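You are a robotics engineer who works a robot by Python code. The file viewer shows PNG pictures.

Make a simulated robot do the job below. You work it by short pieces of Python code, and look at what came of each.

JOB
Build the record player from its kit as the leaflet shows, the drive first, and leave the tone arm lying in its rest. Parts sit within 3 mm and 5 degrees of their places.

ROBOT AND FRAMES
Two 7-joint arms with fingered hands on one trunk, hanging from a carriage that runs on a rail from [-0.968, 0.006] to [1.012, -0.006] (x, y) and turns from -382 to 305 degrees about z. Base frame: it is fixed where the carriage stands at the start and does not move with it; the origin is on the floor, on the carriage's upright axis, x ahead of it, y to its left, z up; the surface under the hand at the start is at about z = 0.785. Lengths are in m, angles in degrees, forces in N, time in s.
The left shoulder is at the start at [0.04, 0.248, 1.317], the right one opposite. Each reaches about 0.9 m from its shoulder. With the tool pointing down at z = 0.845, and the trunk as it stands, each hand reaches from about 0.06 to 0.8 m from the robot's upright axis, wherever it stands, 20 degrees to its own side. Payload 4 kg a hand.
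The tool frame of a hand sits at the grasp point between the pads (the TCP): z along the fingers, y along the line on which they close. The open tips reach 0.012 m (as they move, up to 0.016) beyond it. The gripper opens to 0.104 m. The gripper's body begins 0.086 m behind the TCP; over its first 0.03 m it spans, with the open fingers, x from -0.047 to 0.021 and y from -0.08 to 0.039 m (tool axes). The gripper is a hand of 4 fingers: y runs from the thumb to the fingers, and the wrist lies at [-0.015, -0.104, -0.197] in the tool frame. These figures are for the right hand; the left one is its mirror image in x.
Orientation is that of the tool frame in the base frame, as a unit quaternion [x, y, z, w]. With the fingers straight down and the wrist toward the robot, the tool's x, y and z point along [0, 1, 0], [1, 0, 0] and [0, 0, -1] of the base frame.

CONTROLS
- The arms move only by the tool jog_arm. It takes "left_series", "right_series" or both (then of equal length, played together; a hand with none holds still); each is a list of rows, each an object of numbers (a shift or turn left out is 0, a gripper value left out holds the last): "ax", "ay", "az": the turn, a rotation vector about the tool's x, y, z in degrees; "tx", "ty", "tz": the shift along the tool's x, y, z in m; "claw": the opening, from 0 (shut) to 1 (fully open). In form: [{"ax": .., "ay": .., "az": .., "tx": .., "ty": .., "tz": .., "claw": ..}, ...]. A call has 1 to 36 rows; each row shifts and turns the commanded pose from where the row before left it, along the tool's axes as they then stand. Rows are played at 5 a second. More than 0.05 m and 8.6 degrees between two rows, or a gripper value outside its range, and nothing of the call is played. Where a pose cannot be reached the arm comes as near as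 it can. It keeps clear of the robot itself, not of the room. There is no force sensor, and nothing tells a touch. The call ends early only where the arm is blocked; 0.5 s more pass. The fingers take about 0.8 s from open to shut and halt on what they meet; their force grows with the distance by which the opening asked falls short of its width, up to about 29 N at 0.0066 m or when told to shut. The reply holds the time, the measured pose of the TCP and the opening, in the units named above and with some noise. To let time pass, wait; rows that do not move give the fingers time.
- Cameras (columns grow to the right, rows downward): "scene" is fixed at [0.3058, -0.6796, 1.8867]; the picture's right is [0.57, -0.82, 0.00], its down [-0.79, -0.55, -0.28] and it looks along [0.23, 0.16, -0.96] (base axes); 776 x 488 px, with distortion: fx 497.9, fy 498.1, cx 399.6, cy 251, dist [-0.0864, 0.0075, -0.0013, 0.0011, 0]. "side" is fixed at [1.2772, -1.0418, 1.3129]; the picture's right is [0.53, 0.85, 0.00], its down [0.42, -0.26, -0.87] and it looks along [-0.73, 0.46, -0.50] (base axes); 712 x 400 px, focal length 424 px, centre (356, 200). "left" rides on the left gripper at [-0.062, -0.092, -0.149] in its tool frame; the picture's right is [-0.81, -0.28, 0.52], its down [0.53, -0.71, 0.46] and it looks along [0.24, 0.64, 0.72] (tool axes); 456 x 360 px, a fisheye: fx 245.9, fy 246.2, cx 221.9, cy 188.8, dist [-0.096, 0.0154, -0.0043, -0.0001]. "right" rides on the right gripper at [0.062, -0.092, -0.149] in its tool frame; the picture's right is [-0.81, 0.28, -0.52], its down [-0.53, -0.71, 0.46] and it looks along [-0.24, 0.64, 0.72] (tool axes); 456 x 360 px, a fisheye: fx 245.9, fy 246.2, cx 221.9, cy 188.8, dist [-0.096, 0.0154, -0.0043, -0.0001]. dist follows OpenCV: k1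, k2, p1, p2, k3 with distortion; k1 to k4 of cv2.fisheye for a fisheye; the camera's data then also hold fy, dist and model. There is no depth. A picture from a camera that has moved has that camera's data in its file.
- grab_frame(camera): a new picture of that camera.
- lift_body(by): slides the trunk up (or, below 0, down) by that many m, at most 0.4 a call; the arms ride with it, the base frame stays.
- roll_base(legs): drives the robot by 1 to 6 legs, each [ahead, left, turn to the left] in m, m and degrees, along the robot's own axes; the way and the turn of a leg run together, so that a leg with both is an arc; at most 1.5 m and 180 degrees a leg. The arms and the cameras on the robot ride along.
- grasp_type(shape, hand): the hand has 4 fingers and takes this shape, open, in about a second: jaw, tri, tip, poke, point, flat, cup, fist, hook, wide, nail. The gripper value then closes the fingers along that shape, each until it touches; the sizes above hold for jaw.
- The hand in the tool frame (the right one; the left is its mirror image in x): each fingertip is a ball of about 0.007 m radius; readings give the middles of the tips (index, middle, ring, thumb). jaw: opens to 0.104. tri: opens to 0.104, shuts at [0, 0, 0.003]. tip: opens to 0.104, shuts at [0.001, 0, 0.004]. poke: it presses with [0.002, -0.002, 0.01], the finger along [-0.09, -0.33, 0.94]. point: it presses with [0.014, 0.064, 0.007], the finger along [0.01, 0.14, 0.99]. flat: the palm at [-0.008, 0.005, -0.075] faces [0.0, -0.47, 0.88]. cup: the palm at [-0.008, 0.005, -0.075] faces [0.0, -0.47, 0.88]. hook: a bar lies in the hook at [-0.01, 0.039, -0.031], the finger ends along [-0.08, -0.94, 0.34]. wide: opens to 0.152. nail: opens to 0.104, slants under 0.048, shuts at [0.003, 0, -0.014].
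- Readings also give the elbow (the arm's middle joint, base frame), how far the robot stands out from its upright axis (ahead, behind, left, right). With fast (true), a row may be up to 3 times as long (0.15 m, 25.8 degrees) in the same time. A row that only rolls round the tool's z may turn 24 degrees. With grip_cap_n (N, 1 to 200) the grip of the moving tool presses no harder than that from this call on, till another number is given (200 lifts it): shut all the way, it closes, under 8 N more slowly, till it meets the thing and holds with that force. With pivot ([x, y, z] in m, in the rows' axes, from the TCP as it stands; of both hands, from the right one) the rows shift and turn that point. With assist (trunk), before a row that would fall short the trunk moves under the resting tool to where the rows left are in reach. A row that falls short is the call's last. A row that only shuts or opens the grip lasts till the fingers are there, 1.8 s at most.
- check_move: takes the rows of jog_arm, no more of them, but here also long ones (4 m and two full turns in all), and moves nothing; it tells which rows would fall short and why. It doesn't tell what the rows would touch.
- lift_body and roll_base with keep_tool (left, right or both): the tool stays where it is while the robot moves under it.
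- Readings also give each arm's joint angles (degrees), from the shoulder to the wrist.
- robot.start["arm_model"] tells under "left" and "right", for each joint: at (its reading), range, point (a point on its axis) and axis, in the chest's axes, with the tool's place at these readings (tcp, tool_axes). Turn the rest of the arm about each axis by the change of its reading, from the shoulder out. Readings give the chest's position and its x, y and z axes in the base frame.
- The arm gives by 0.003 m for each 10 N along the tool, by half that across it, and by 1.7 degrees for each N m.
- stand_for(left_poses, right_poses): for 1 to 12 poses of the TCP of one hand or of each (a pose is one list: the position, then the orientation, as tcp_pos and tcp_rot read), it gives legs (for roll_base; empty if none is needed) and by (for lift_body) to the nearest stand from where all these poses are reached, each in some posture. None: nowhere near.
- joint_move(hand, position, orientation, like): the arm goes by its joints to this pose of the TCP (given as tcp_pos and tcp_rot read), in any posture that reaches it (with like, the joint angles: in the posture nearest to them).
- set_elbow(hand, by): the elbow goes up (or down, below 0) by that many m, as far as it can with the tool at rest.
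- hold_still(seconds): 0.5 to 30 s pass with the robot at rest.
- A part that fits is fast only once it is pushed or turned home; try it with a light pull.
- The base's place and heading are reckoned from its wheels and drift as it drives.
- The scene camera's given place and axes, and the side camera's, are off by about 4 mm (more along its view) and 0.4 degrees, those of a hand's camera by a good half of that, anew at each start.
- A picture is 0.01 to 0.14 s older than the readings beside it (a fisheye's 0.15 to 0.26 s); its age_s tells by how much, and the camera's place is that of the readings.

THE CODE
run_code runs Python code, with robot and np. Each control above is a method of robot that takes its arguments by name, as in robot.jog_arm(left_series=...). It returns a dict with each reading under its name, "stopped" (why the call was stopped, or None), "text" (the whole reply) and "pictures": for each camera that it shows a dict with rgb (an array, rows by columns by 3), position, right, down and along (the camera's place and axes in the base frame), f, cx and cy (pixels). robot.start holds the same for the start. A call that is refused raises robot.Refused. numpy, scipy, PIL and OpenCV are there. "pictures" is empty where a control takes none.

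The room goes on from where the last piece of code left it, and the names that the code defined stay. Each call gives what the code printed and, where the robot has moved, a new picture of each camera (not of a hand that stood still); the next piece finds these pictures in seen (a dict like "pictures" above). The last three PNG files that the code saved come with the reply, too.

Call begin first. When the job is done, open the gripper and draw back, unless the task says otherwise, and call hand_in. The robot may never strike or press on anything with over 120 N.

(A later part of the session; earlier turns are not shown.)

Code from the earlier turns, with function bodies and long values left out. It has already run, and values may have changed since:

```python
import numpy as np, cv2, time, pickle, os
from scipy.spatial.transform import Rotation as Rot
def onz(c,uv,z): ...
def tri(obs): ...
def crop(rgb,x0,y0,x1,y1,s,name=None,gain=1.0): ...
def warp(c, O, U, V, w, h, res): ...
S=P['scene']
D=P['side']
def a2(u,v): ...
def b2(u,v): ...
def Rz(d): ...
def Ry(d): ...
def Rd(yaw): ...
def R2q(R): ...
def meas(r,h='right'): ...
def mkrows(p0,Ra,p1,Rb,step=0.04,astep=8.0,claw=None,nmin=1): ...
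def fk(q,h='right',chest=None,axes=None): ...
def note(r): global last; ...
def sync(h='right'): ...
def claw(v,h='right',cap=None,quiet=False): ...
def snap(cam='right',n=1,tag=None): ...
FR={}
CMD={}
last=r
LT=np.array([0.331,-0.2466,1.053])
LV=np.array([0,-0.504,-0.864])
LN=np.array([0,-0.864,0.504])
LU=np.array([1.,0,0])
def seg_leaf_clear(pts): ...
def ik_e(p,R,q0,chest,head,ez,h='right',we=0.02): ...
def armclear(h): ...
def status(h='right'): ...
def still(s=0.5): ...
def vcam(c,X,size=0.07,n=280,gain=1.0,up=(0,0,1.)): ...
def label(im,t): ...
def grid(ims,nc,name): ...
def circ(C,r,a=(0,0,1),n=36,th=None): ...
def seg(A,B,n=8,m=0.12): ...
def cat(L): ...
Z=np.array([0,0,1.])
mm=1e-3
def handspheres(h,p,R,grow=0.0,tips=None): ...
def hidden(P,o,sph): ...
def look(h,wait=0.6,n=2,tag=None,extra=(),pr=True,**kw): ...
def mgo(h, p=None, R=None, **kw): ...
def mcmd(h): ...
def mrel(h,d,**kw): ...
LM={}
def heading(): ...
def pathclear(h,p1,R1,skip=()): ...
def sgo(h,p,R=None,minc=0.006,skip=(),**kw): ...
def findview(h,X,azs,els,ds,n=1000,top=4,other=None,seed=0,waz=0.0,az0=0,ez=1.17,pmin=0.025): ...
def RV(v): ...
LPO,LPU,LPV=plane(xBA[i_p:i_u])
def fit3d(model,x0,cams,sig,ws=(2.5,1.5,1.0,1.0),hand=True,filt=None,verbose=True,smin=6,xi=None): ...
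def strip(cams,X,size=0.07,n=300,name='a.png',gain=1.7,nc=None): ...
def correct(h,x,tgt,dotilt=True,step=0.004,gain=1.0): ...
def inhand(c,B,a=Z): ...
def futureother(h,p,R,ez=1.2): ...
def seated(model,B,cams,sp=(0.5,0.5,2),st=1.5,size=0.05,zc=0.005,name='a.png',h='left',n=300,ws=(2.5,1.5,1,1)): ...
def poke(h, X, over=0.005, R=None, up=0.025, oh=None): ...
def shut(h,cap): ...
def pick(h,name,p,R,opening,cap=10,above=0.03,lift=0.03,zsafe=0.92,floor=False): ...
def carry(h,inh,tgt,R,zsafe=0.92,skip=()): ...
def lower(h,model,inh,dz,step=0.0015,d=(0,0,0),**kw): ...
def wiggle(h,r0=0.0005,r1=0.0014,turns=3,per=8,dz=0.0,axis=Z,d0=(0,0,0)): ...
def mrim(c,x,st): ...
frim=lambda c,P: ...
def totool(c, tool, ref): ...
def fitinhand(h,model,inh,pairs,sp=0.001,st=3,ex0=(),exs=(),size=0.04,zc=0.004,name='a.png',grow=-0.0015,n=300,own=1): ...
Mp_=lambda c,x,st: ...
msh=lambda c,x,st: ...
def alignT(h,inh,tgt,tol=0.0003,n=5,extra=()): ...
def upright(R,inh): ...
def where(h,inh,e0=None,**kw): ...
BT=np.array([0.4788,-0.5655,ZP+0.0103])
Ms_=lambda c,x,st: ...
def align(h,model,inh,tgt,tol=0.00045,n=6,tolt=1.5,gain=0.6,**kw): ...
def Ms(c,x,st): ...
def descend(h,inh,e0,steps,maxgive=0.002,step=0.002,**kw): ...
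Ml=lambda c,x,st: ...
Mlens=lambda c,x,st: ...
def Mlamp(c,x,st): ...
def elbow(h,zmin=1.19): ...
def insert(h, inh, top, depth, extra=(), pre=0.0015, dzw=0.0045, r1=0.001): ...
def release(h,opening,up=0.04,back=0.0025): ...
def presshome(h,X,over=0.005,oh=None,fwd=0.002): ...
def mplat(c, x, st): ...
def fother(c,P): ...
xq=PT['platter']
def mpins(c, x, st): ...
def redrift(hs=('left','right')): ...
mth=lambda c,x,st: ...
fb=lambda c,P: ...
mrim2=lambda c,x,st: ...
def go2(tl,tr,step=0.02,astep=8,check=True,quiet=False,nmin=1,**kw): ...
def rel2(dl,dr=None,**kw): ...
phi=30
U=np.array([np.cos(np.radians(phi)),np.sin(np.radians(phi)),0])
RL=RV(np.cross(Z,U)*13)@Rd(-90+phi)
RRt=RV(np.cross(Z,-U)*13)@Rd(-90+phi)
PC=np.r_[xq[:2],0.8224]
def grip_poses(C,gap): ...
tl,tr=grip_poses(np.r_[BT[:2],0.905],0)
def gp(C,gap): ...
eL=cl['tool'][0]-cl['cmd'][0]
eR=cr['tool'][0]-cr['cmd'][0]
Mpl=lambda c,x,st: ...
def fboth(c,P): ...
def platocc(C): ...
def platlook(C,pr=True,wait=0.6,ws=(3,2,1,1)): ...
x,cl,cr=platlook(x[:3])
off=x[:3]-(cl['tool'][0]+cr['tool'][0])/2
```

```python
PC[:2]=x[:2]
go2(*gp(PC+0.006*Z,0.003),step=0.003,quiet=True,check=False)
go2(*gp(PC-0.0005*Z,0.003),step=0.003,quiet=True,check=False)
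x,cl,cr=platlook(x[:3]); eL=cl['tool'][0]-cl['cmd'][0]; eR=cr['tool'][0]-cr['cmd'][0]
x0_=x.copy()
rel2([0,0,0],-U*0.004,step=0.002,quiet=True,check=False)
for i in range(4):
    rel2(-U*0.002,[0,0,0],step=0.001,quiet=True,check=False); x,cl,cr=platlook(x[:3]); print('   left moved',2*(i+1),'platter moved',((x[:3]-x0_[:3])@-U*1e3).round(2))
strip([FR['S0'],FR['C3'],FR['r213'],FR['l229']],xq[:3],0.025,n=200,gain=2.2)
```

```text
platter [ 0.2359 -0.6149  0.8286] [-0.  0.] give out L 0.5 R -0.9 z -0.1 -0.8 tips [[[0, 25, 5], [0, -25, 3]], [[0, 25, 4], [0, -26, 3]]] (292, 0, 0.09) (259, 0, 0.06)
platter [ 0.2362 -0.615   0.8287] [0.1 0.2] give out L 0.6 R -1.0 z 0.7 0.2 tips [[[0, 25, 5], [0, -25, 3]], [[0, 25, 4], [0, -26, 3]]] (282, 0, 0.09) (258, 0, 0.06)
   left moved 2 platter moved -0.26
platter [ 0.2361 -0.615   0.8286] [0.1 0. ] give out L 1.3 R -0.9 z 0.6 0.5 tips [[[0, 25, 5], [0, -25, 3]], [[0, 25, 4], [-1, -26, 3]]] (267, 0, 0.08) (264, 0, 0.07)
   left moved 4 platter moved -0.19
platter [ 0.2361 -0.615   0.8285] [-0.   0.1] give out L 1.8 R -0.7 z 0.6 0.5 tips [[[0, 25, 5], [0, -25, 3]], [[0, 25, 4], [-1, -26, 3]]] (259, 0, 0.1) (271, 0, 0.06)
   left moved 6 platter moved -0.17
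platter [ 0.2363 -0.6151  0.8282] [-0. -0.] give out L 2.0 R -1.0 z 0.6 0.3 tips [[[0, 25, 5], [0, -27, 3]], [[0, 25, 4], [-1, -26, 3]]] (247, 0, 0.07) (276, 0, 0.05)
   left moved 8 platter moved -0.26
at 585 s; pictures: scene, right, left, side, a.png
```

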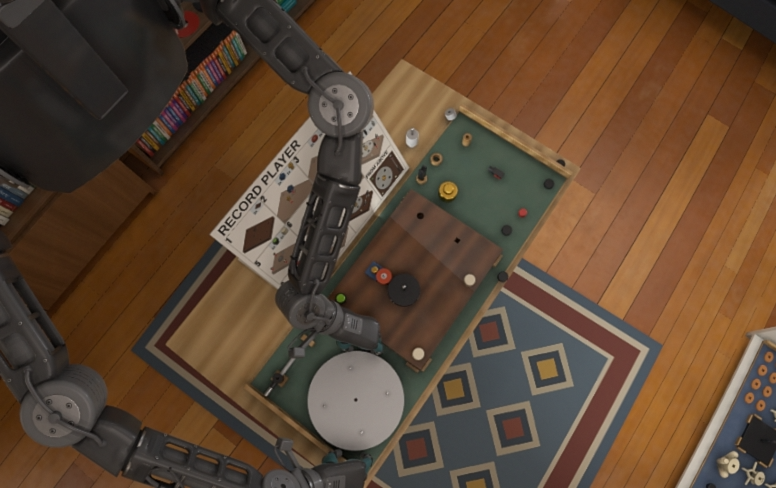

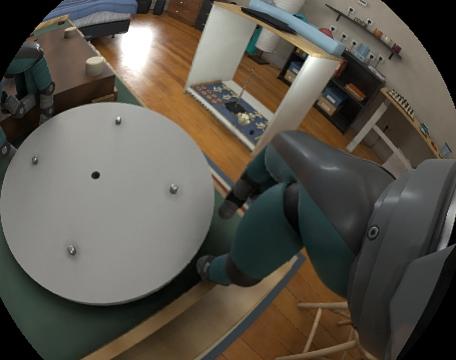

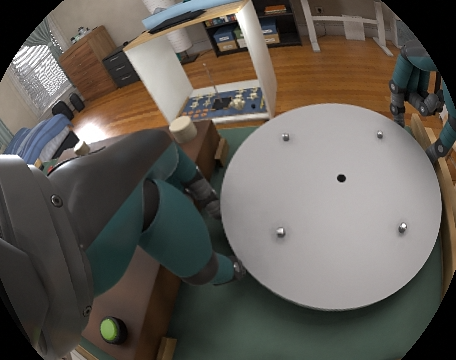

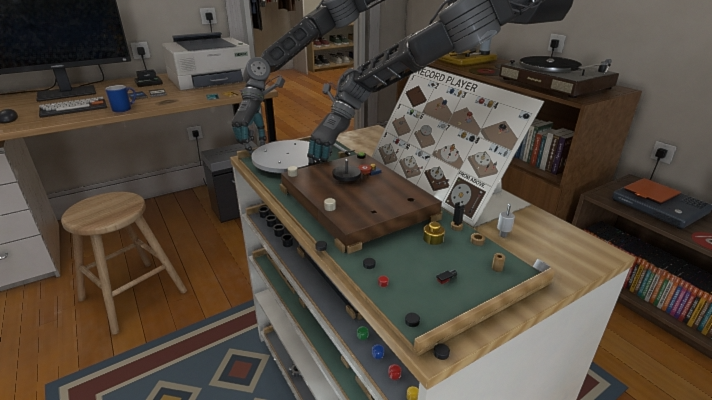

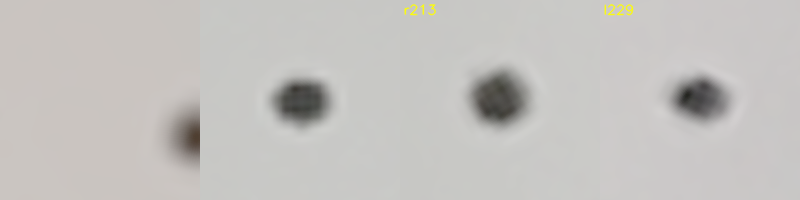

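```python
for i in range(3):
    rel2(-U*0.0015,[0,0,0],step=0.001,quiet=True,check=False); x,cl,cr=platlook(x[:3]); mv=(x[:3]-x0_[:3])@-U
    print('   left moved',8+1.5*(i+1),'platter moved',round(mv*1e3,2),'real gap',round(((cl['tool'][0]+RL@np.array([0,0,0.0032])-x[:3])@U-0.1043)*1e3,1))
    if mv>0.001: break
```

```text
platter [ 0.2362 -0.6151  0.8285] [0.1 0. ] give out L 3.5 R -1.3 z 0.5 0.2 tips [[[0, 25, 5], [0, -27, 3]], [[0, 25, 4], [-1, -26, 3]]] (254, 0, 0.08) (253, 0, 0.06)
   left moved 9.5 platter moved -0.15 real gap -2.5
platter [ 0.2349 -0.6158  0.8287] [-0.1  0.2] give out L 3.6 R -1.2 z 0.6 -0.1 tips [[[0, 25, 5], [0, -26, 2]], [[0, 25, 4], [0, -27, 3]]] (249, 0, 0.07) (267, 0, 0.08)
   left moved 11.0 platter moved 1.22 real gap -2.6
at 588 s; pictures: scene, side
```

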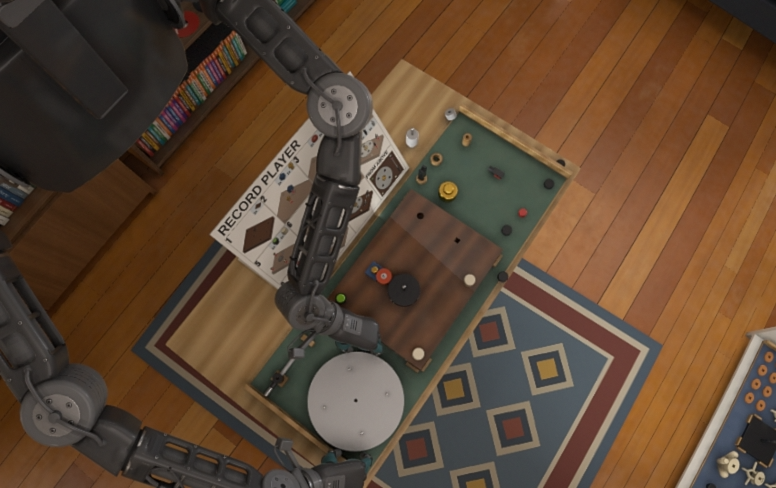

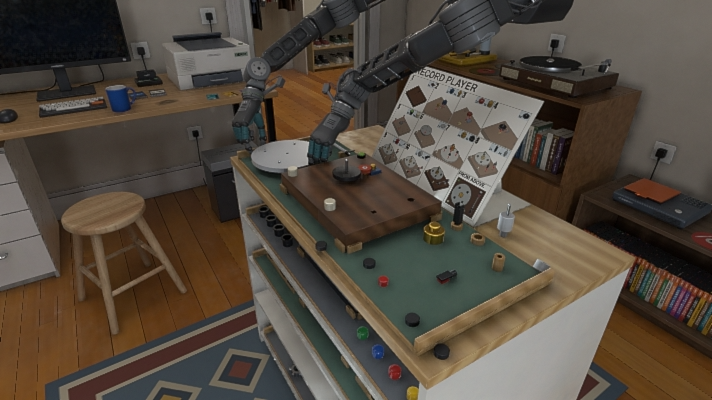

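```python
def rots(cl,cr): return [np.degrees(Rot.from_matrix(c['tool'][1]@c['cmd'][1].T).as_rotvec()).round(1) for c in(cl,cr)]
print(rots(cl,cr))
PC[:2]=x[:2]; Cg=PC-0.0012*Z
go2(*gp(Cg,0.0),step=0.003,quiet=True,check=False)
for gap in(-0.005,-0.008,-0.011):
    go2(*gp(Cg,gap),step=0.0015,quiet=True,check=False); x,cl,cr=platlook(x[:3]); print(rots(cl,cr))
rel2([0,0,0.006],step=0.0015,quiet=True,check=False); x,cl,cr=platlook(x[:3]+0.002*Z,ws=(4,3,2,1,1))
```

```text
[array([ 0. , -0.2, -0. ]), array([-0. , -0.3, -0.1])]
platter [ 0.2346 -0.6157  0.8285] [-0.2 -0.1] give out L 2.0 R 2.7 z 0.8 0.9 tips [[[1, 26, 6], [1, -26, 4]], [[-1, 24, 5], [-1, -27, 3]]] (255, 0, 0.08) (262, 0, 0.06)
[array([-0. , -0.1,  0.2]), array([-0.1, -0.1, -0.1])]
platter [ 0.2346 -0.6156  0.8285] [-0.1 -0.2] give out L 4.4 R 5.1 z -0.0 1.2 tips [[[0, 21, 3], [3, -18, 1]], [[0, 26, 2], [-1, -26, 3]]] (247, 0, 0.07) (250, 0, 0.05)
[array([-0. , -0.4,  0.4]), array([-0.2,  0.1, -0.3])]
platter [ 0.2346 -0.6156  0.8284] [-0.2 -0.2] give out L 5.4 R 7.5 z 0.0 1.3 tips [[[0, 24, 4], [4, -23, 1]], [[0, 26, 5], [-2, -27, 2]]] (233, 0, 0.09) (252, 0, 0.06)
[array([ 0. , -0.5,  0.5]), array([-0.4,  0.2, -0.6])]
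platter [ 0.235  -0.6136  0.829 ] [-0.6  0.4] give out L 5.7 R 6.7 z -2.9 -2.2 tips [[[0, 26, 4], [6, -25, 3]], [[0, 25, 4], [0, -27, 3]]] (235, 0, 0.1) (266, 0, 0.06)
at 596 s; pictures: scene, right, left, side
```

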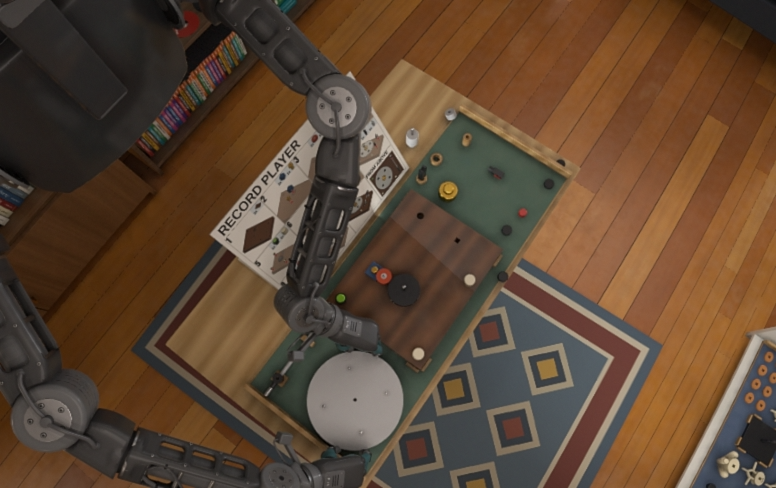

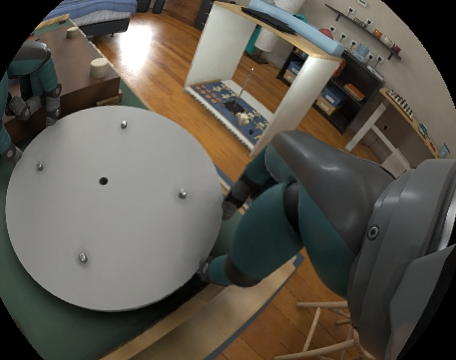

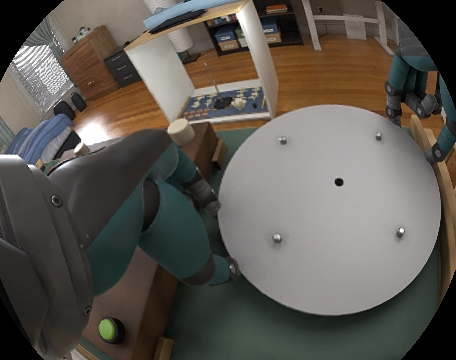

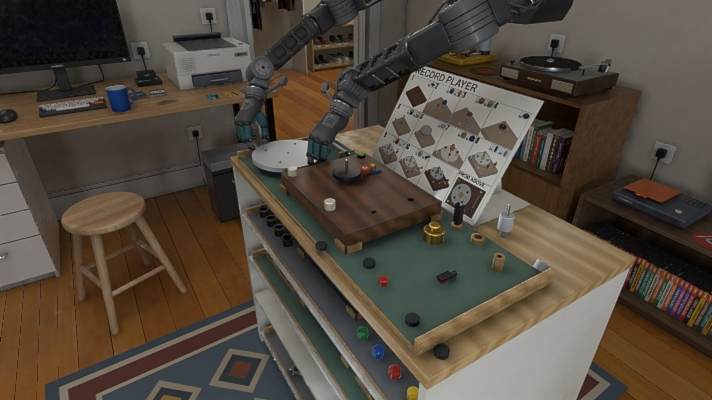

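```python
def tipz(c,h): p,R=c['tool']; return [(p+R@np.array(last[h+'_fingertips'][i]))[2] for i in(0,3)]
def rep(x,cl,cr): print('   tips below top mm',((x[2]-np.array(tipz(cl,'left')+tipz(cr,'right')))*1e3).round(1))
rep(x,cl,cr)
for i in range(2):
    rel2([0,0,0.002],step=0.001,quiet=True,check=False); x,cl,cr=platlook(x[:3]+0.001*Z); rep(x,cl,cr)
still(2); x,cl,cr=platlook(x[:3]); rep(x,cl,cr)
```

```text
tips below top mm [5.2 5.6 5.  4.3]
platter [ 0.2354 -0.6135  0.8286] [-0.1  0. ] give out L 6.2 R 6.3 z -2.6 -2.4 tips [[[1, 27, 5], [4, -26, 3]], [[0, 25, 4], [0, -27, 3]]] (218, 0, 0.09) (267, 0, 0.06)
   tips below top mm [3.6 2.9 2.7 1.2]
platter [ 0.2358 -0.6134  0.8285] [-0.  -0.3] give out L 6.5 R 5.9 z -2.8 1.0 tips [[[1, 27, 5], [4, -26, 3]], [[0, 24, 4], [2, -27, 2]]] (201, 0, 0.11) (252, 0, 0.06)
   tips below top mm [ 1.7  0.9 -2.7 -4.9]
platter [ 0.2358 -0.6134  0.8287] [ 0.1 -0.4] give out L 6.4 R 5.5 z -2.4 1.7 tips [[[1, 27, 5], [4, -26, 3]], [[0, 25, 4], [0, -26, 3]]] (202, 0, 0.09) (252, 0, 0.06)
   tips below top mm [ 1.6  0.8 -3.4 -4.6]
at 601 s; pictures: scene, right, left, side
```

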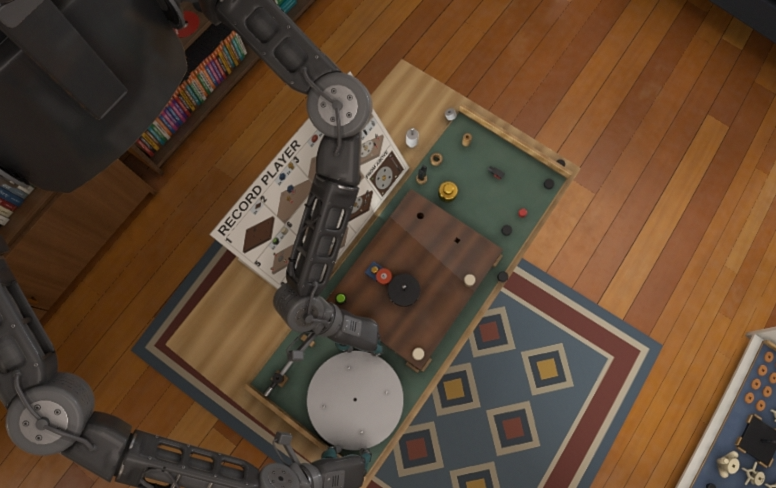

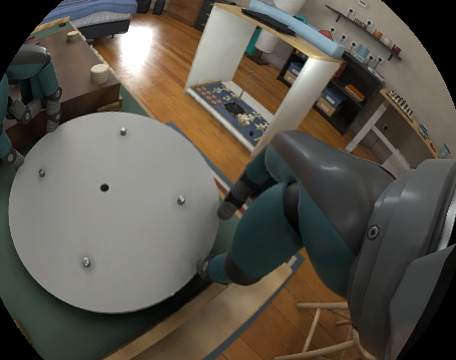

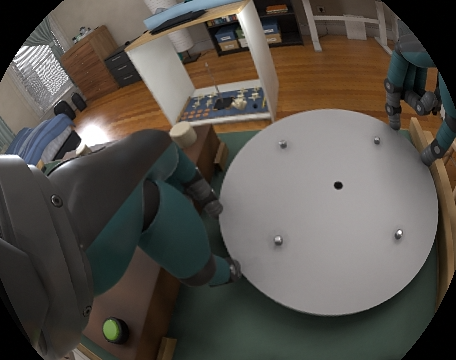

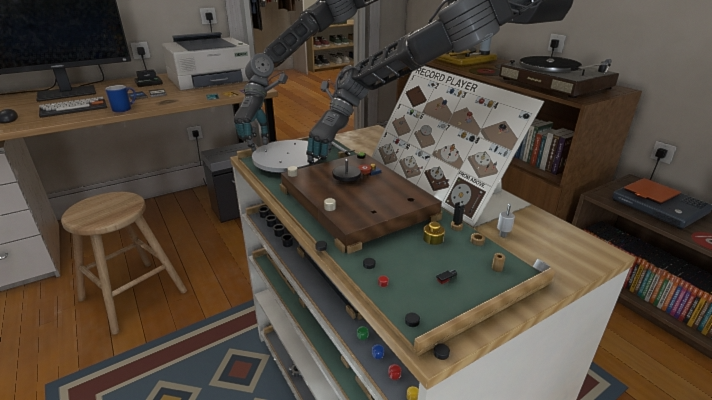

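```python
rel2(U*0.015,-U*0.015,step=0.003,quiet=True,check=False); rel2([0,0,0.10],step=0.02,quiet=True)
x,cl,cr=platlook(x[:3]); XP=x[:3].copy()
LM['platter']=lambda c: cat([circ(XP,0.1003,n=80),circ(XP,0.0037,n=16)])
sgo('left',[0.42,-0.62,0.94],Rd(-140),quiet=True); elbow('left',1.24)
sgo('right',[0.27,-0.56,0.93],Rd(-90),quiet=True)
V=findview('left',np.array([0.27,-0.56,0.965]),(170,190),(-5,25),(0.22,0.30),n=1500,pmin=0.03,ez=1.22,top=1)
sgo('left',*V[0]); elbow('left',1.22)
def profile(c,h,xo):
    p,R=meas(last,h); a=warp(c,p+R@np.array([xo,-0.08,-0.11]),R[:,1],R[:,2],400,325,0.0004); a=np.ascontiguousarray((255*(a/255.)**(1/1.6)).astype(np.uint8))
    for yy in np.arange(-0.08,0.081,0.02):
        for zz in np.arange(-0.10,0.021,0.02): cv2.circle(a,(int((yy+0.08)/0.0004),int((zz+0.11)/0.0004)),3 if abs(yy)+abs(zz)<1e-6 else 1,(255,255,0),-1)
    for t in np.array(last[h+'_fingertips'])[[0,3]]: cv2.circle(a,(int((t[1]+0.08)/0.0004),int((t[2]+0.11)/0.0004)),17,(0,255,255),1)
    return a
ims=[]
for shp,v in(('tri',0.3),('tri',0.55),('hook',1.0),('hook',0.6)):
    if last['right_shape']!=shp: note(robot.grasp_type(shape=shp,hand='right'))
    claw(v,'right',quiet=True); c=look('left',pr=False); print(shp,v,last['right_width'],last['right_fingertips']); ims.append(label(profile(c,'right',0.008),shp+' %.2f'%v))
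grid(ims,4,'a.png')
```

```text
platter [ 0.2355 -0.6132  0.8284] [-0.2 -0.1] give out L 1.3 R -0.8 z 2.3 -0.6 tips [[[-1, 26, 4], [0, -26, 3]], [[1, 26, 4], [0, -26, 3]]] (158, 0, 0.12) (290, 0, 0.07)
0 az 186 el -3 d 0.223 [283.  85.] 18 [ 0.3553 -0.6638  0.9333] env 0.038 pair 0.059 [  75.   19. -122.   56.   52.   39.   15.] [ 0.71 -0.35  1.22]
L t 611.7 pos [ 0.353  -0.6614  0.9314] err [-2.3  2.4 -1.9] rot [0.  0.3 0.1] w 0.0359 q [40, 16, -48, 57, 128, -38, -115] chz 1.3149 elbz 1.0883 clr 0.040 
L t 613.1 pos [ 0.3545 -0.6643  0.9342] err [-0.8 -0.5  0.9] rot [-0.2  0.1  0.3] w 0.0359 q [52, 22, -74, 57, 163, -32, -131] chz 1.3166 elbz 1.1301 clr 0.094 
tri 0.3 0.0295 [[0.008, 0.0233, 0.0043], [-0.0087, 0.0228, 0.0047], [-0.0249, -0.0078, -0.0548], [0.0, -0.0223, 0.0025]]
tri 0.55 0.0578 [[0.0084, 0.0353, 0.004], [-0.0087, 0.0352, 0.0046], [-0.0249, -0.0078, -0.0548], [-0.0005, -0.0369, 0.0022]]
hook 1.0 0.0401 [[0.0089, 0.0346, -0.0164], [-0.011, 0.0368, -0.0106], [-0.0279, 0.0311, -0.0143], [0.0495, 0.0487, -0.0405]]
hook 0.6 0.0243 [[0.0068, 0.0135, -0.0297], [-0.0101, 0.0164, -0.0242], [-0.0269, 0.0113, -0.029], [0.0485, 0.048, -0.0427]]
at 623 s; pictures: scene, right, left, side, a.png
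```

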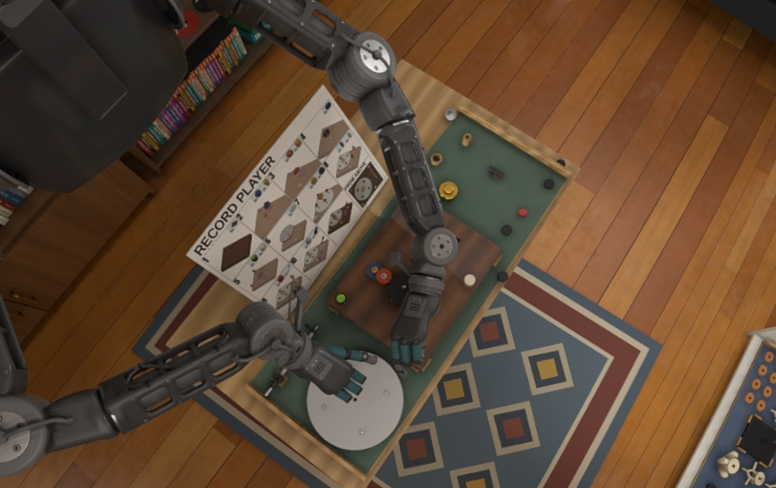

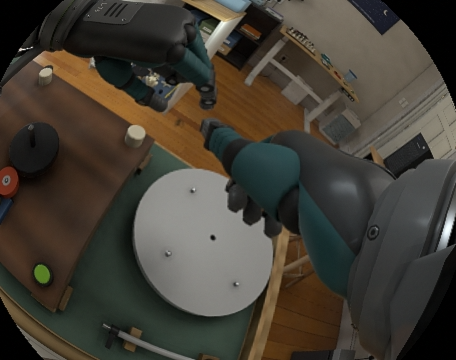

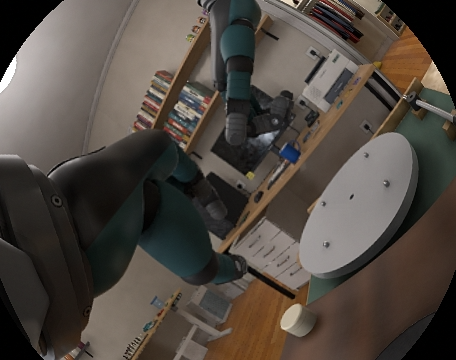

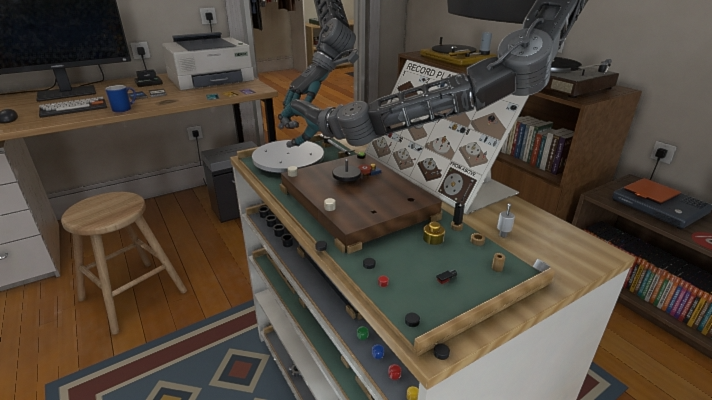

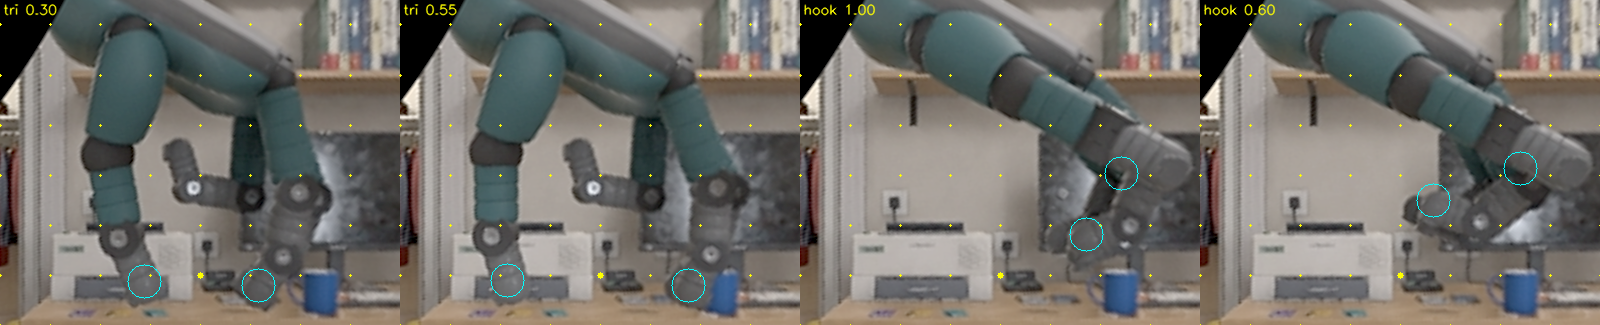

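```python
note(robot.lift_body(by=0.10)); sync('left'); sync('right'); status('left'); status('right')
s1=snap('scene',3,'S1'); d1=snap('side',3,'D1')
crop(s1['rgb'],170,50,430,330,3,'a.png'); crop(d1['rgb'],330,40,570,250,4,'b.png',gain=1.3)
```

```text
L t 624.4 pos [ 0.3547 -0.6638  1.0341] err [0. 0. 0.] rot [0. 0. 0.] w 0.0359 q [52, 22, -73, 57, 163, -32, -131] chz 1.4152 elbz 1.2301 clr 0.180 
R t 624.4 pos [ 0.2696 -0.5598  1.0295] err [0. 0. 0.] rot [0. 0. 0.] w 0.0243 q [79, 36, -106, 102, 36, -61, 85] chz 1.4152 elbz 1.3548 clr 0.282
at 624 s; pictures: scene, right, left, side, a.png, b.png
```

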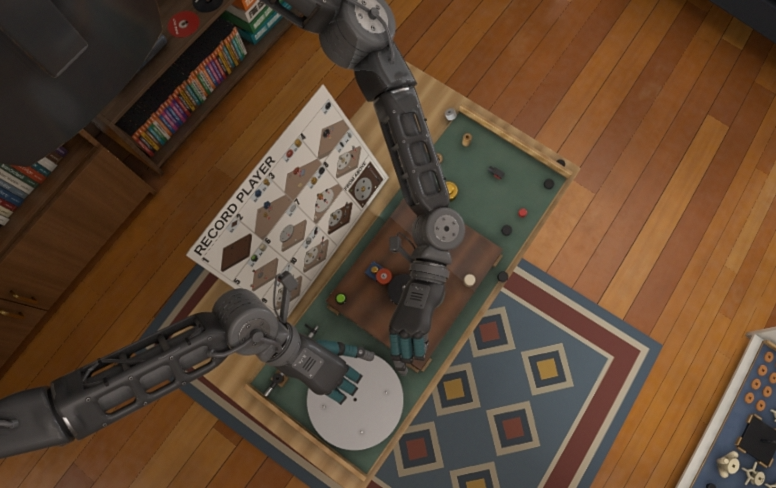

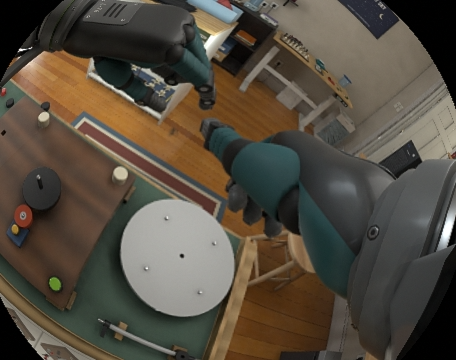

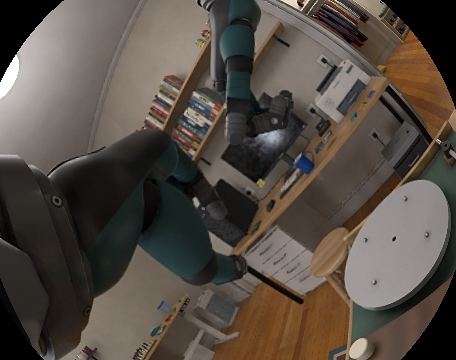

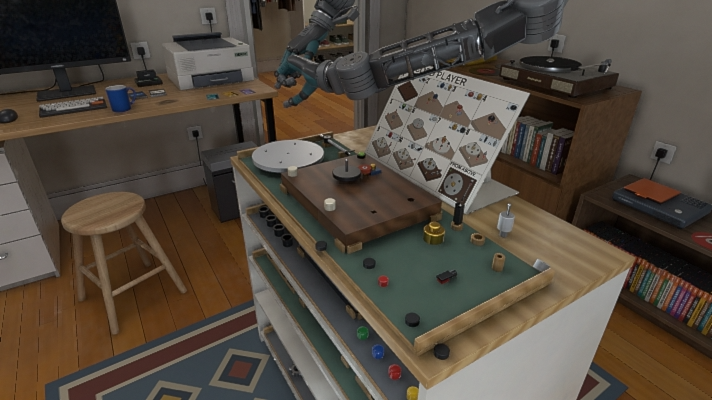

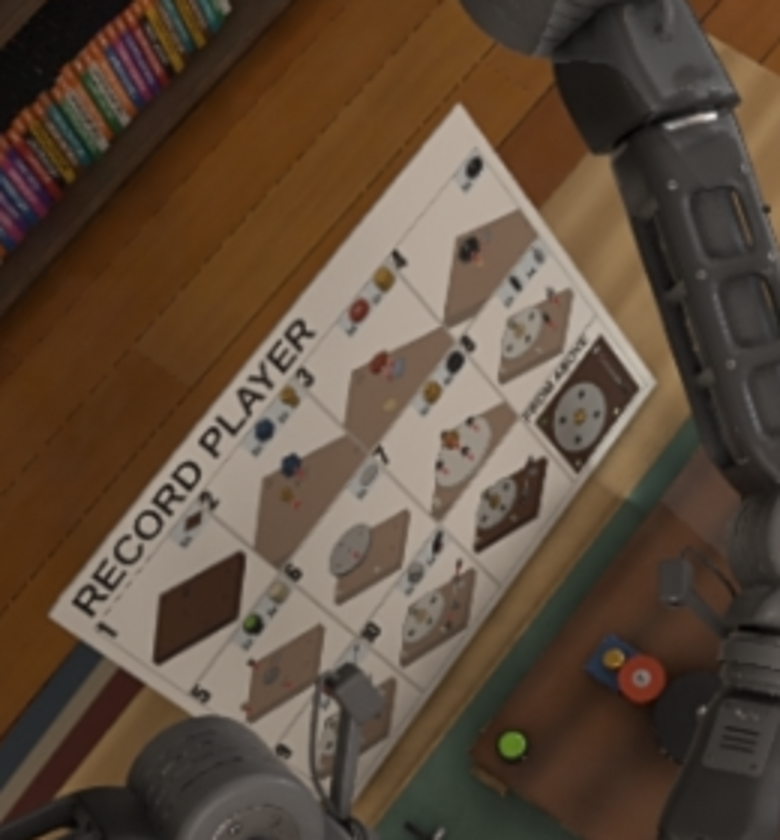

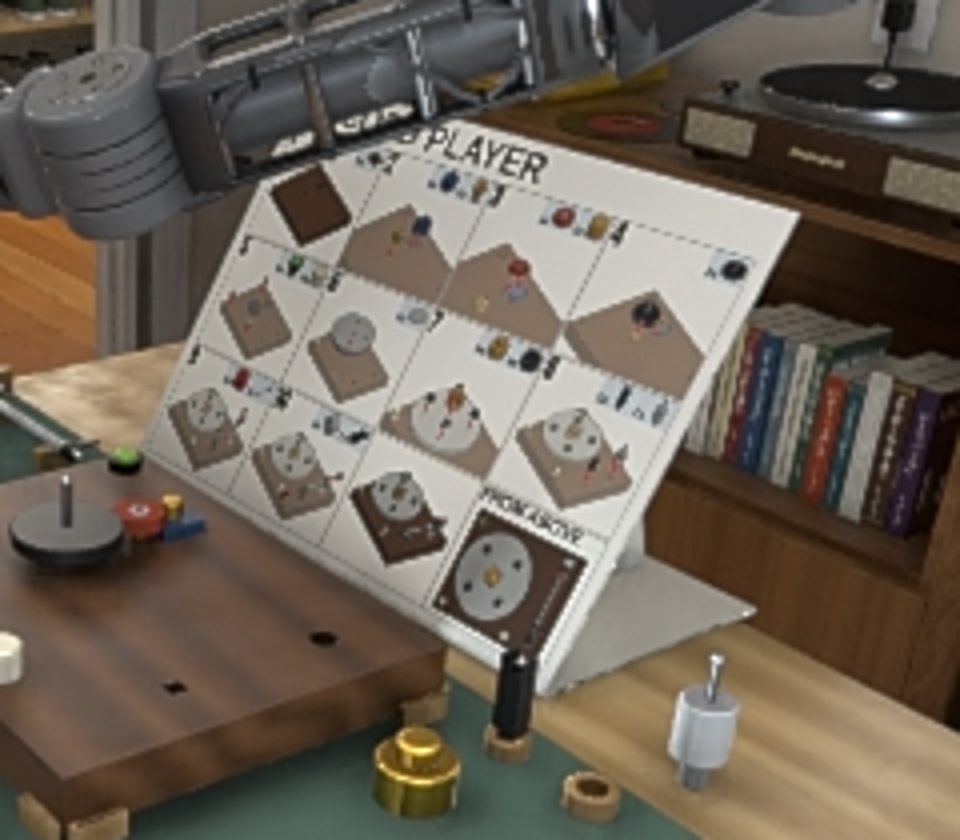

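```python
def s2(u,v): return (170+(u+.5)/3-.5,50+(v+.5)/3-.5)
for nm,o,n_,z in(('TL',a2(30,552),s2(49,614),1.053),('TR',a2(450,65),s2(459,102),1.053),('BR',a2(627,353),s2(656,383),0.797)):
    A=onz(S,o,z); B=onz(S,n_,z); print(nm,A,B,(B-A)*1e3,np.linalg.norm(B-A))
print(tri([(S,s2(459,102)),(D,(330+800/4,40+213/4))])[0],tri([(S,a2(450,65)),(D,b2(972,153))])[0])
```

```text
TL [ 0.3379 -0.2431  1.053 ] [ 0.2841 -0.2331  1.053 ] [-53.8598   9.9711   0.    ] 0.054775046361297645
TR [ 0.7525 -0.2474  1.053 ] [ 0.6995 -0.2208  1.053 ] [-52.9563  26.5664   0.    ] 0.05924643818194647
BR [ 0.7516 -0.395   0.797 ] [ 0.7022 -0.3701  0.797 ] [-49.3728  24.9114   0.    ] 0.05530147657687124
[ 0.6975 -0.2231  1.0552] [ 0.7508 -0.2491  1.0556]
at 624 s; pictures: none, as the robot has not moved
```

```python
LEAF0=dict(LT=LT.copy()-0.0039*LN+[0,0,0.0],LU=LU.copy(),LV=LV.copy(),LN=LN.copy(),LPO=LPO.copy(),LPU=LPU.copy(),LPV=LPV.copy()); LC0=np.array([0.54,-0.32,0])
def set_leaflet(dx,dy,dyaw):
    g=globals(); Q=Rz(dyaw); g['LEAFX']=(dx,dy,dyaw)
    for k,v in LEAF0.items(): g[k]=Q@(v-LC0)+LC0+[dx,dy,0] if k in('LT','LPO') else Q@v
set_leaflet(-0.0508,0.0175,2.3); print(LT,LT+0.42*LU)
def guard(h,cmin=0.15):
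    if armclear(h)<cmin:
        z=last[h+'_elbow'][2]; note(robot.set_elbow(hand=h,by=0.07)); print('   guard',h,'elbow',round(z,3),'->',round(last[h+'_elbow'][2],3),'clear',round(armclear(h),3))
def elbclear(h):
    p,R,pts=fk(np.array(last[h+'_joint angles']),h,np.array(last['chest position']),last['chest axes'])
    return seg_leaf_clear(np.array([pts[1],pts[3],pts[3]+0.6*(pts[5]-pts[3])]))
def guard(h,cmin=0.15):
    if elbclear(h)<cmin:
        z=last[h+'_elbow'][2]; note(robot.set_elbow(hand=h,by=0.07)); print('   guard',h,'elbow',round(z,3),'->',round(last[h+'_elbow'][2],3),'clear',round(elbclear(h),3))
    if elbclear(h)<0.112 or armclear(h)<0.085: raise RuntimeError('arm too near the leaflet %s %.3f %.3f'%(h,elbclear(h),armclear(h)))
def sgo(h,p,R=None,minc=0.006,skip=(),quiet=False,**kw):
    p0,R0_=mcmd(h); R=R0_ if R is None else R; p=np.array(p,float); pc=pathclear(h,p,R,skip)
    if pc[0]<minc or pc[2]<minc: raise RuntimeError('path not clear %s'%(pc,))
    dv=Rot.from_matrix(R0_.T@R).as_rotvec(); N=len(mkrows(p0,R0_,p,R)); i=0
    while i<N:
        i=min(N,i+(1 if elbclear(h)<0.2 else 2 if elbclear(h)<0.27 else 4))
        mgo(h,p0+(p-p0)*i/N,R0_@Rot.from_rotvec(dv*i/N).as_matrix(),quiet=True,**kw); guard(h)
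    if not quiet: status(h)
note(robot.grasp_type(shape='jaw',hand='right')); claw(0.05,'right',quiet=True)
sgo('left',[0.50,-0.60,1.06],Rd(-120))
Rpush=Ry(-15)@Rd(0); fp=np.array([-0.01,0.042,-0.022]); E0=LT+LV*(LT[2]-0.93)/0.864; print(E0)
sgo('right',[0.15,-0.47,1.03],Rd(-30))
sgo('right',E0-[0.04,0,0]+0.06*Z-Rpush@fp,Rpush); sgo('right',E0-[0.025,0,0]-Rpush@fp,Rpush)
c=look('right',leaf=False); strip([c],E0,0.2,n=400)
```

```text
[ 0.2773 -0.2342  1.051 ] [ 0.6969 -0.2173  1.051 ]
Traceback (most recent call last):
  File "code89", line 26, in <module>
    sgo('left',[0.50,-0.60,1.06],Rd(-120))
    ~~~^^^^^^^^^^^^^^^^^^^^^^^^^^^^^^^^^^^
  File "code89", line 23, in sgo
    mgo(h,p0+(p-p0)*i/N,R0_@Rot.from_rotvec(dv*i/N).as_matrix(),quiet=True,**kw); guard(h)
    ~~~^^^^^^^^^^^^^^^^^^^^^^^^^^^^^^^^^^^^^^^^^^^^^^^^^^^^^^^^^^^^^^^^^^^^^^^^^
  File "code14", line 17, in go
    raise RuntimeError('CHECK: '+c['text'])
RuntimeError: CHECK: left hand would fall short: row 2, 3, 4 (row 2: joint 3, 5 at its end (1 is at the shoulder); short by 0.006 m and 3.0 degrees; another posture of the arm reaches the last pose; with assist the robot looks for a place from which the rows are in reach)
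left fingertips at the last pose, as now bent (base frame): [[0.488, -0.623, 1.056], [0.511, -0.601, 1.107], [0.526, -0.607, 1.116], [0.514, -0.578, 1.057]]
at 630 s; pictures: scene, right, left, side
```

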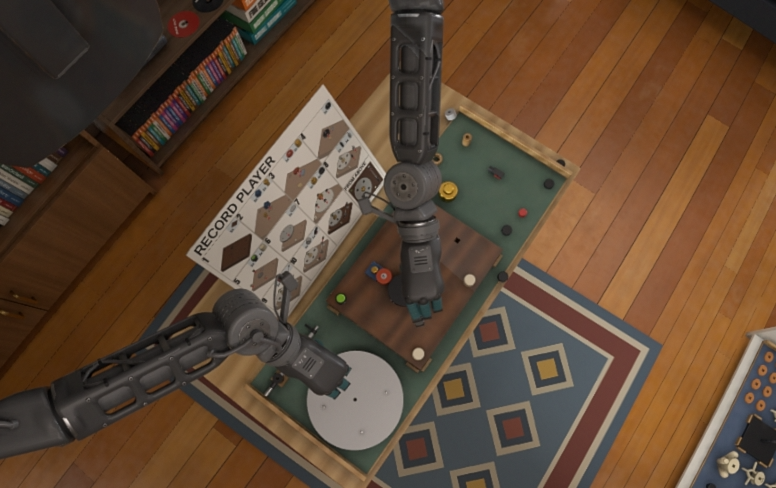

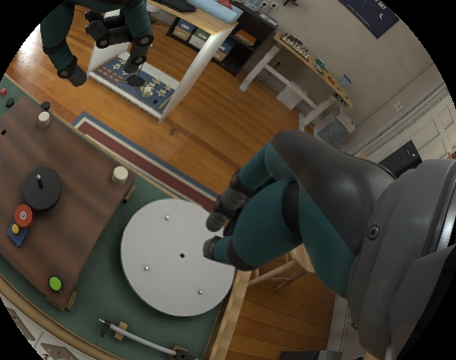

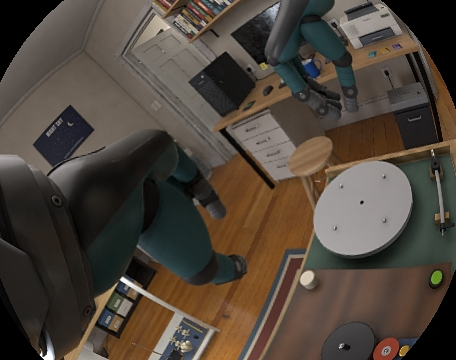

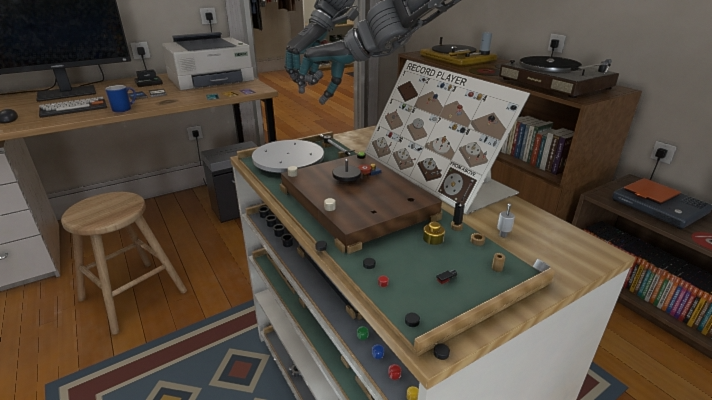

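```python
status('left')
note(robot.lift_body(by=0.08)); sync('left'); sync('right')
ch=np.array(last['chest position']); p=np.array([0.55,-0.58,1.14])
q,e=ik_e(p,Rd(-110),np.array([80,40,-110,95,45,-40,50.]),ch,heading(),1.43,'left'); print(q,e)
note(robot.joint_move(hand='left',position=[float(v) for v in p],orientation=R2q(Rd(-110)),like=[float(v) for v in q])); CMD['left']=(p,Rd(-110)); status('left')
note(robot.lift_body(by=-0.15)); sync('left'); sync('right'); status('left'); status('right')
Rpush=Ry(-15)@Rd(0); fp=np.array([-0.01,0.042,-0.022]); E0=LT+LV*(LT[2]-0.93)/0.864; print(E0)
sgo('right',[0.15,-0.47,0.98],Rd(-30))
sgo('right',E0-[0.04,0,0]+0.04*Z-Rpush@fp,Rpush); sgo('right',E0-[0.025,0,0]-Rpush@fp,Rpush)
c=look('right',leaf=False); strip([c],E0,0.2,n=400)
```

```text
L t 629.6 pos [ 0.4365 -0.6265  1.0476] err [ 1.1  1.9 -0.9] rot [ 0.   0.3 -0.1] w 0.0359 q [91, 34, -126, 89, 158, 9, -68] chz 1.4117 elbz 1.4007 clr 0.323 
[ 73.9025  51.1265 -94.4707 103.0934  48.1145 -47.8022  48.8622] 1.0588847840828085e-11
L t 634.4 pos [ 0.5498 -0.5802  1.1399] err [-0.2 -0.2 -0.1] rot [-0.  -0.1  0.1] w 0.0359 q [72, 51, -92, 103, 48, -49, 48] chz 1.4955 elbz 1.4208 clr 0.371 
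L t 636.9 pos [ 0.549  -0.5807  0.9894] err [0. 0. 0.] rot [0. 0. 0.] w 0.0359 q [71, 51, -91, 103, 48, -49, 47] chz 1.3479 elbz 1.2726 clr 0.247 
R t 636.9 pos [ 0.2693 -0.5602  0.9608] err [0. 0. 0.] rot [0. 0. 0.] w 0.0049 q [79, 36, -106, 102, 36, -61, 85] chz 1.3479 elbz 1.2858 clr 0.247 
[ 0.2801 -0.3047  0.93  ]
R t 640.4 pos [ 0.1497 -0.4696  0.9782] err [-0.3  0.4 -1.8] rot [-0.2 -0.1 -0.1] w 0.0049 q [91, 66, -119, 110, 97, -28, -27] chz 1.3527 elbz 1.3389 clr 0.298 
R t 643.0 pos [ 0.2058 -0.2929  0.937 ] err [ 0.6  1.8 -0.9] rot [ 0.1 -0.2  0. ] w 0.0049 q [70, 76, -114, 124, 126, -28, -87] chz 1.3436 elbz 1.2938 clr 0.193 
R t 643.9 pos [ 0.2207 -0.2955  0.8957] err [ 0.5 -0.8 -2.2] rot [ 0.2 -0.3 -0.1] w 0.0049 q [64, 70, -113, 118, 129, -24, -92] chz 1.3436 elbz 1.2733 clr 0.174 
r280 tool [ 0.2212 -0.2949  0.8956] -cmd [ 0.91 -0.22 -2.25] [ 0.09 -0.22 -0.14] -avg [-0.02  0.04 -0.03] q (16, 0, 0.03)
at 644 s; pictures: scene, right, left, side, a.png
```

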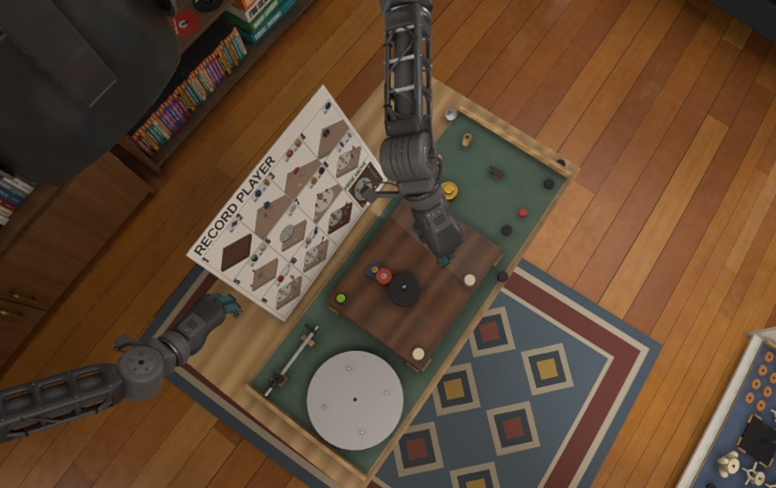

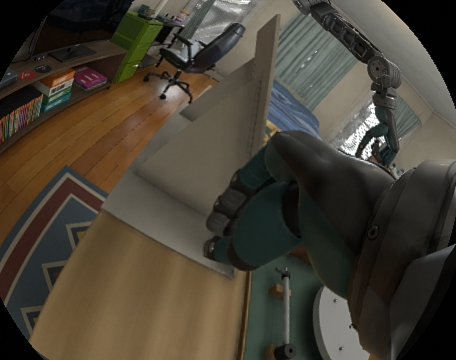

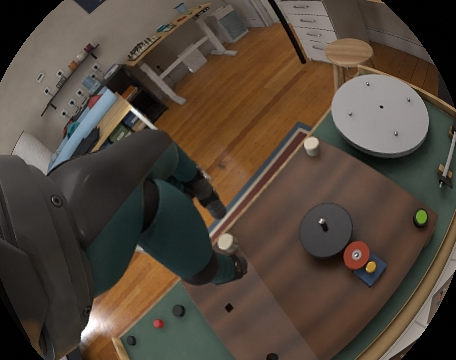

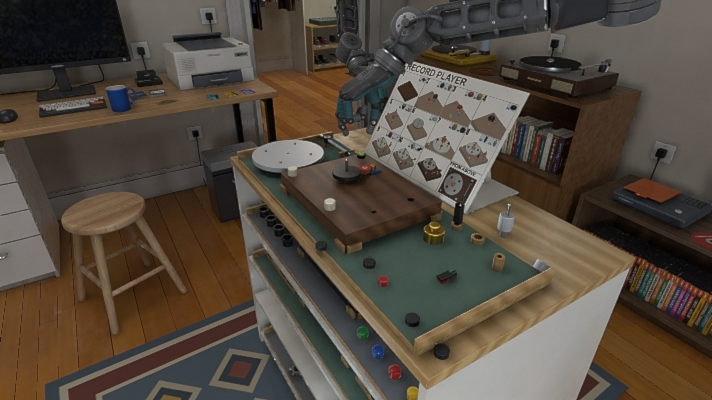

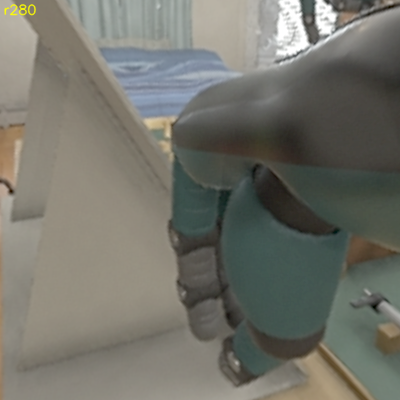

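```python
def mleaf(c,x,st):
    Q=Rz(x[2]); f=lambda u,v:Q@(LEAF0['LT']+u*LEAF0['LU']+v*LEAF0['LV']-LC0)+LC0+[x[0],x[1],0]
    cs_=[f(0,0),f(0.42,0),f(0.42,0.297),f(0,0.297)]
    return (*cat([seg(cs_[0],cs_[1],30,0.03),seg(cs_[1],cs_[2],20,0.03),seg(cs_[3],cs_[0],20,0.03)]),1)
def leafpose(c,x0): return fit3d(mleaf,x0,[c],[0.01,0.01,2],ws=(6,4,3,2,1,1),verbose=False)
xl0=leafpose(FR['S0'],[0.003,0,0]); xl1=leafpose(snap('scene'),np.array(LEAFX)+xl0); print(xl0,xl1-xl0)
mrel('right',[0.025,0,0],step=0.006,quiet=True,check=False)
mrel('right',[0.022,-0.004,0],step=0.004,check=False); still(0.5)
xl2=leafpose(snap('scene'),xl1+[0.02,-0.002,0]); print(xl2-xl0)
```

```text
[ 0.0032  0.0001 -0.4683] [-0.0493  0.0179  2.0933]
R t 647.4 pos [ 0.2673 -0.2982  0.8981] err [0.1 0.5 0.2] rot [ 0.1 -0.4 -0.1] w 0.0044 q [69, 62, -119, 119, 123, -17, -81] chz 1.3435 elbz 1.2689 clr 0.131 
[-0.0251  0.0229  1.404 ]
at 648 s; pictures: scene, right, side
```

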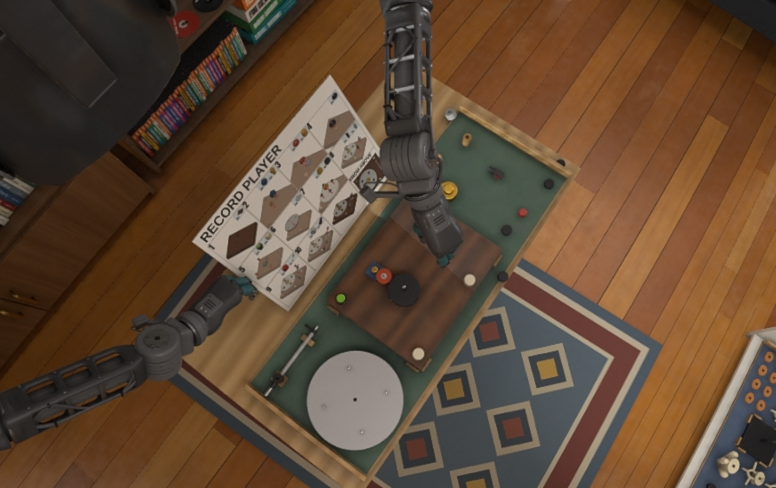

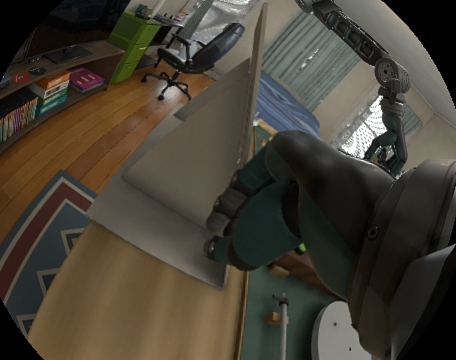

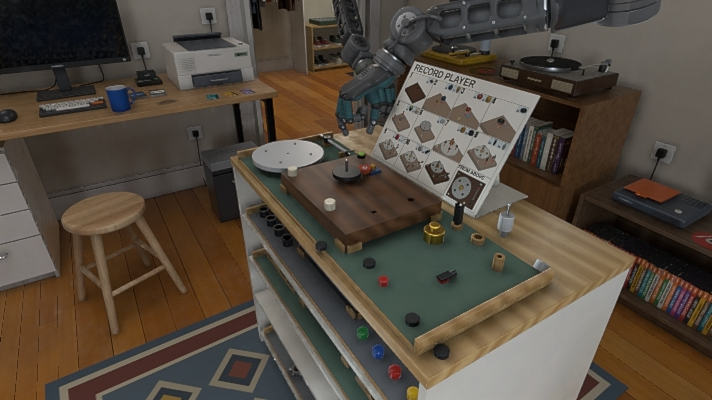

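```python
for i in range(2):
    mrel('right',[0.012,-0.010,0],step=0.004,check=False,quiet=True); still(0.5)
    xl2=leafpose(snap('scene'),xl2+[0.012,-0.003,0]); print(xl2-xl0)
```

```text
[-0.0192  0.0226  1.5861]
[-0.0084  0.0211  2.2239]
at 651 s; pictures: scene, right, side
```

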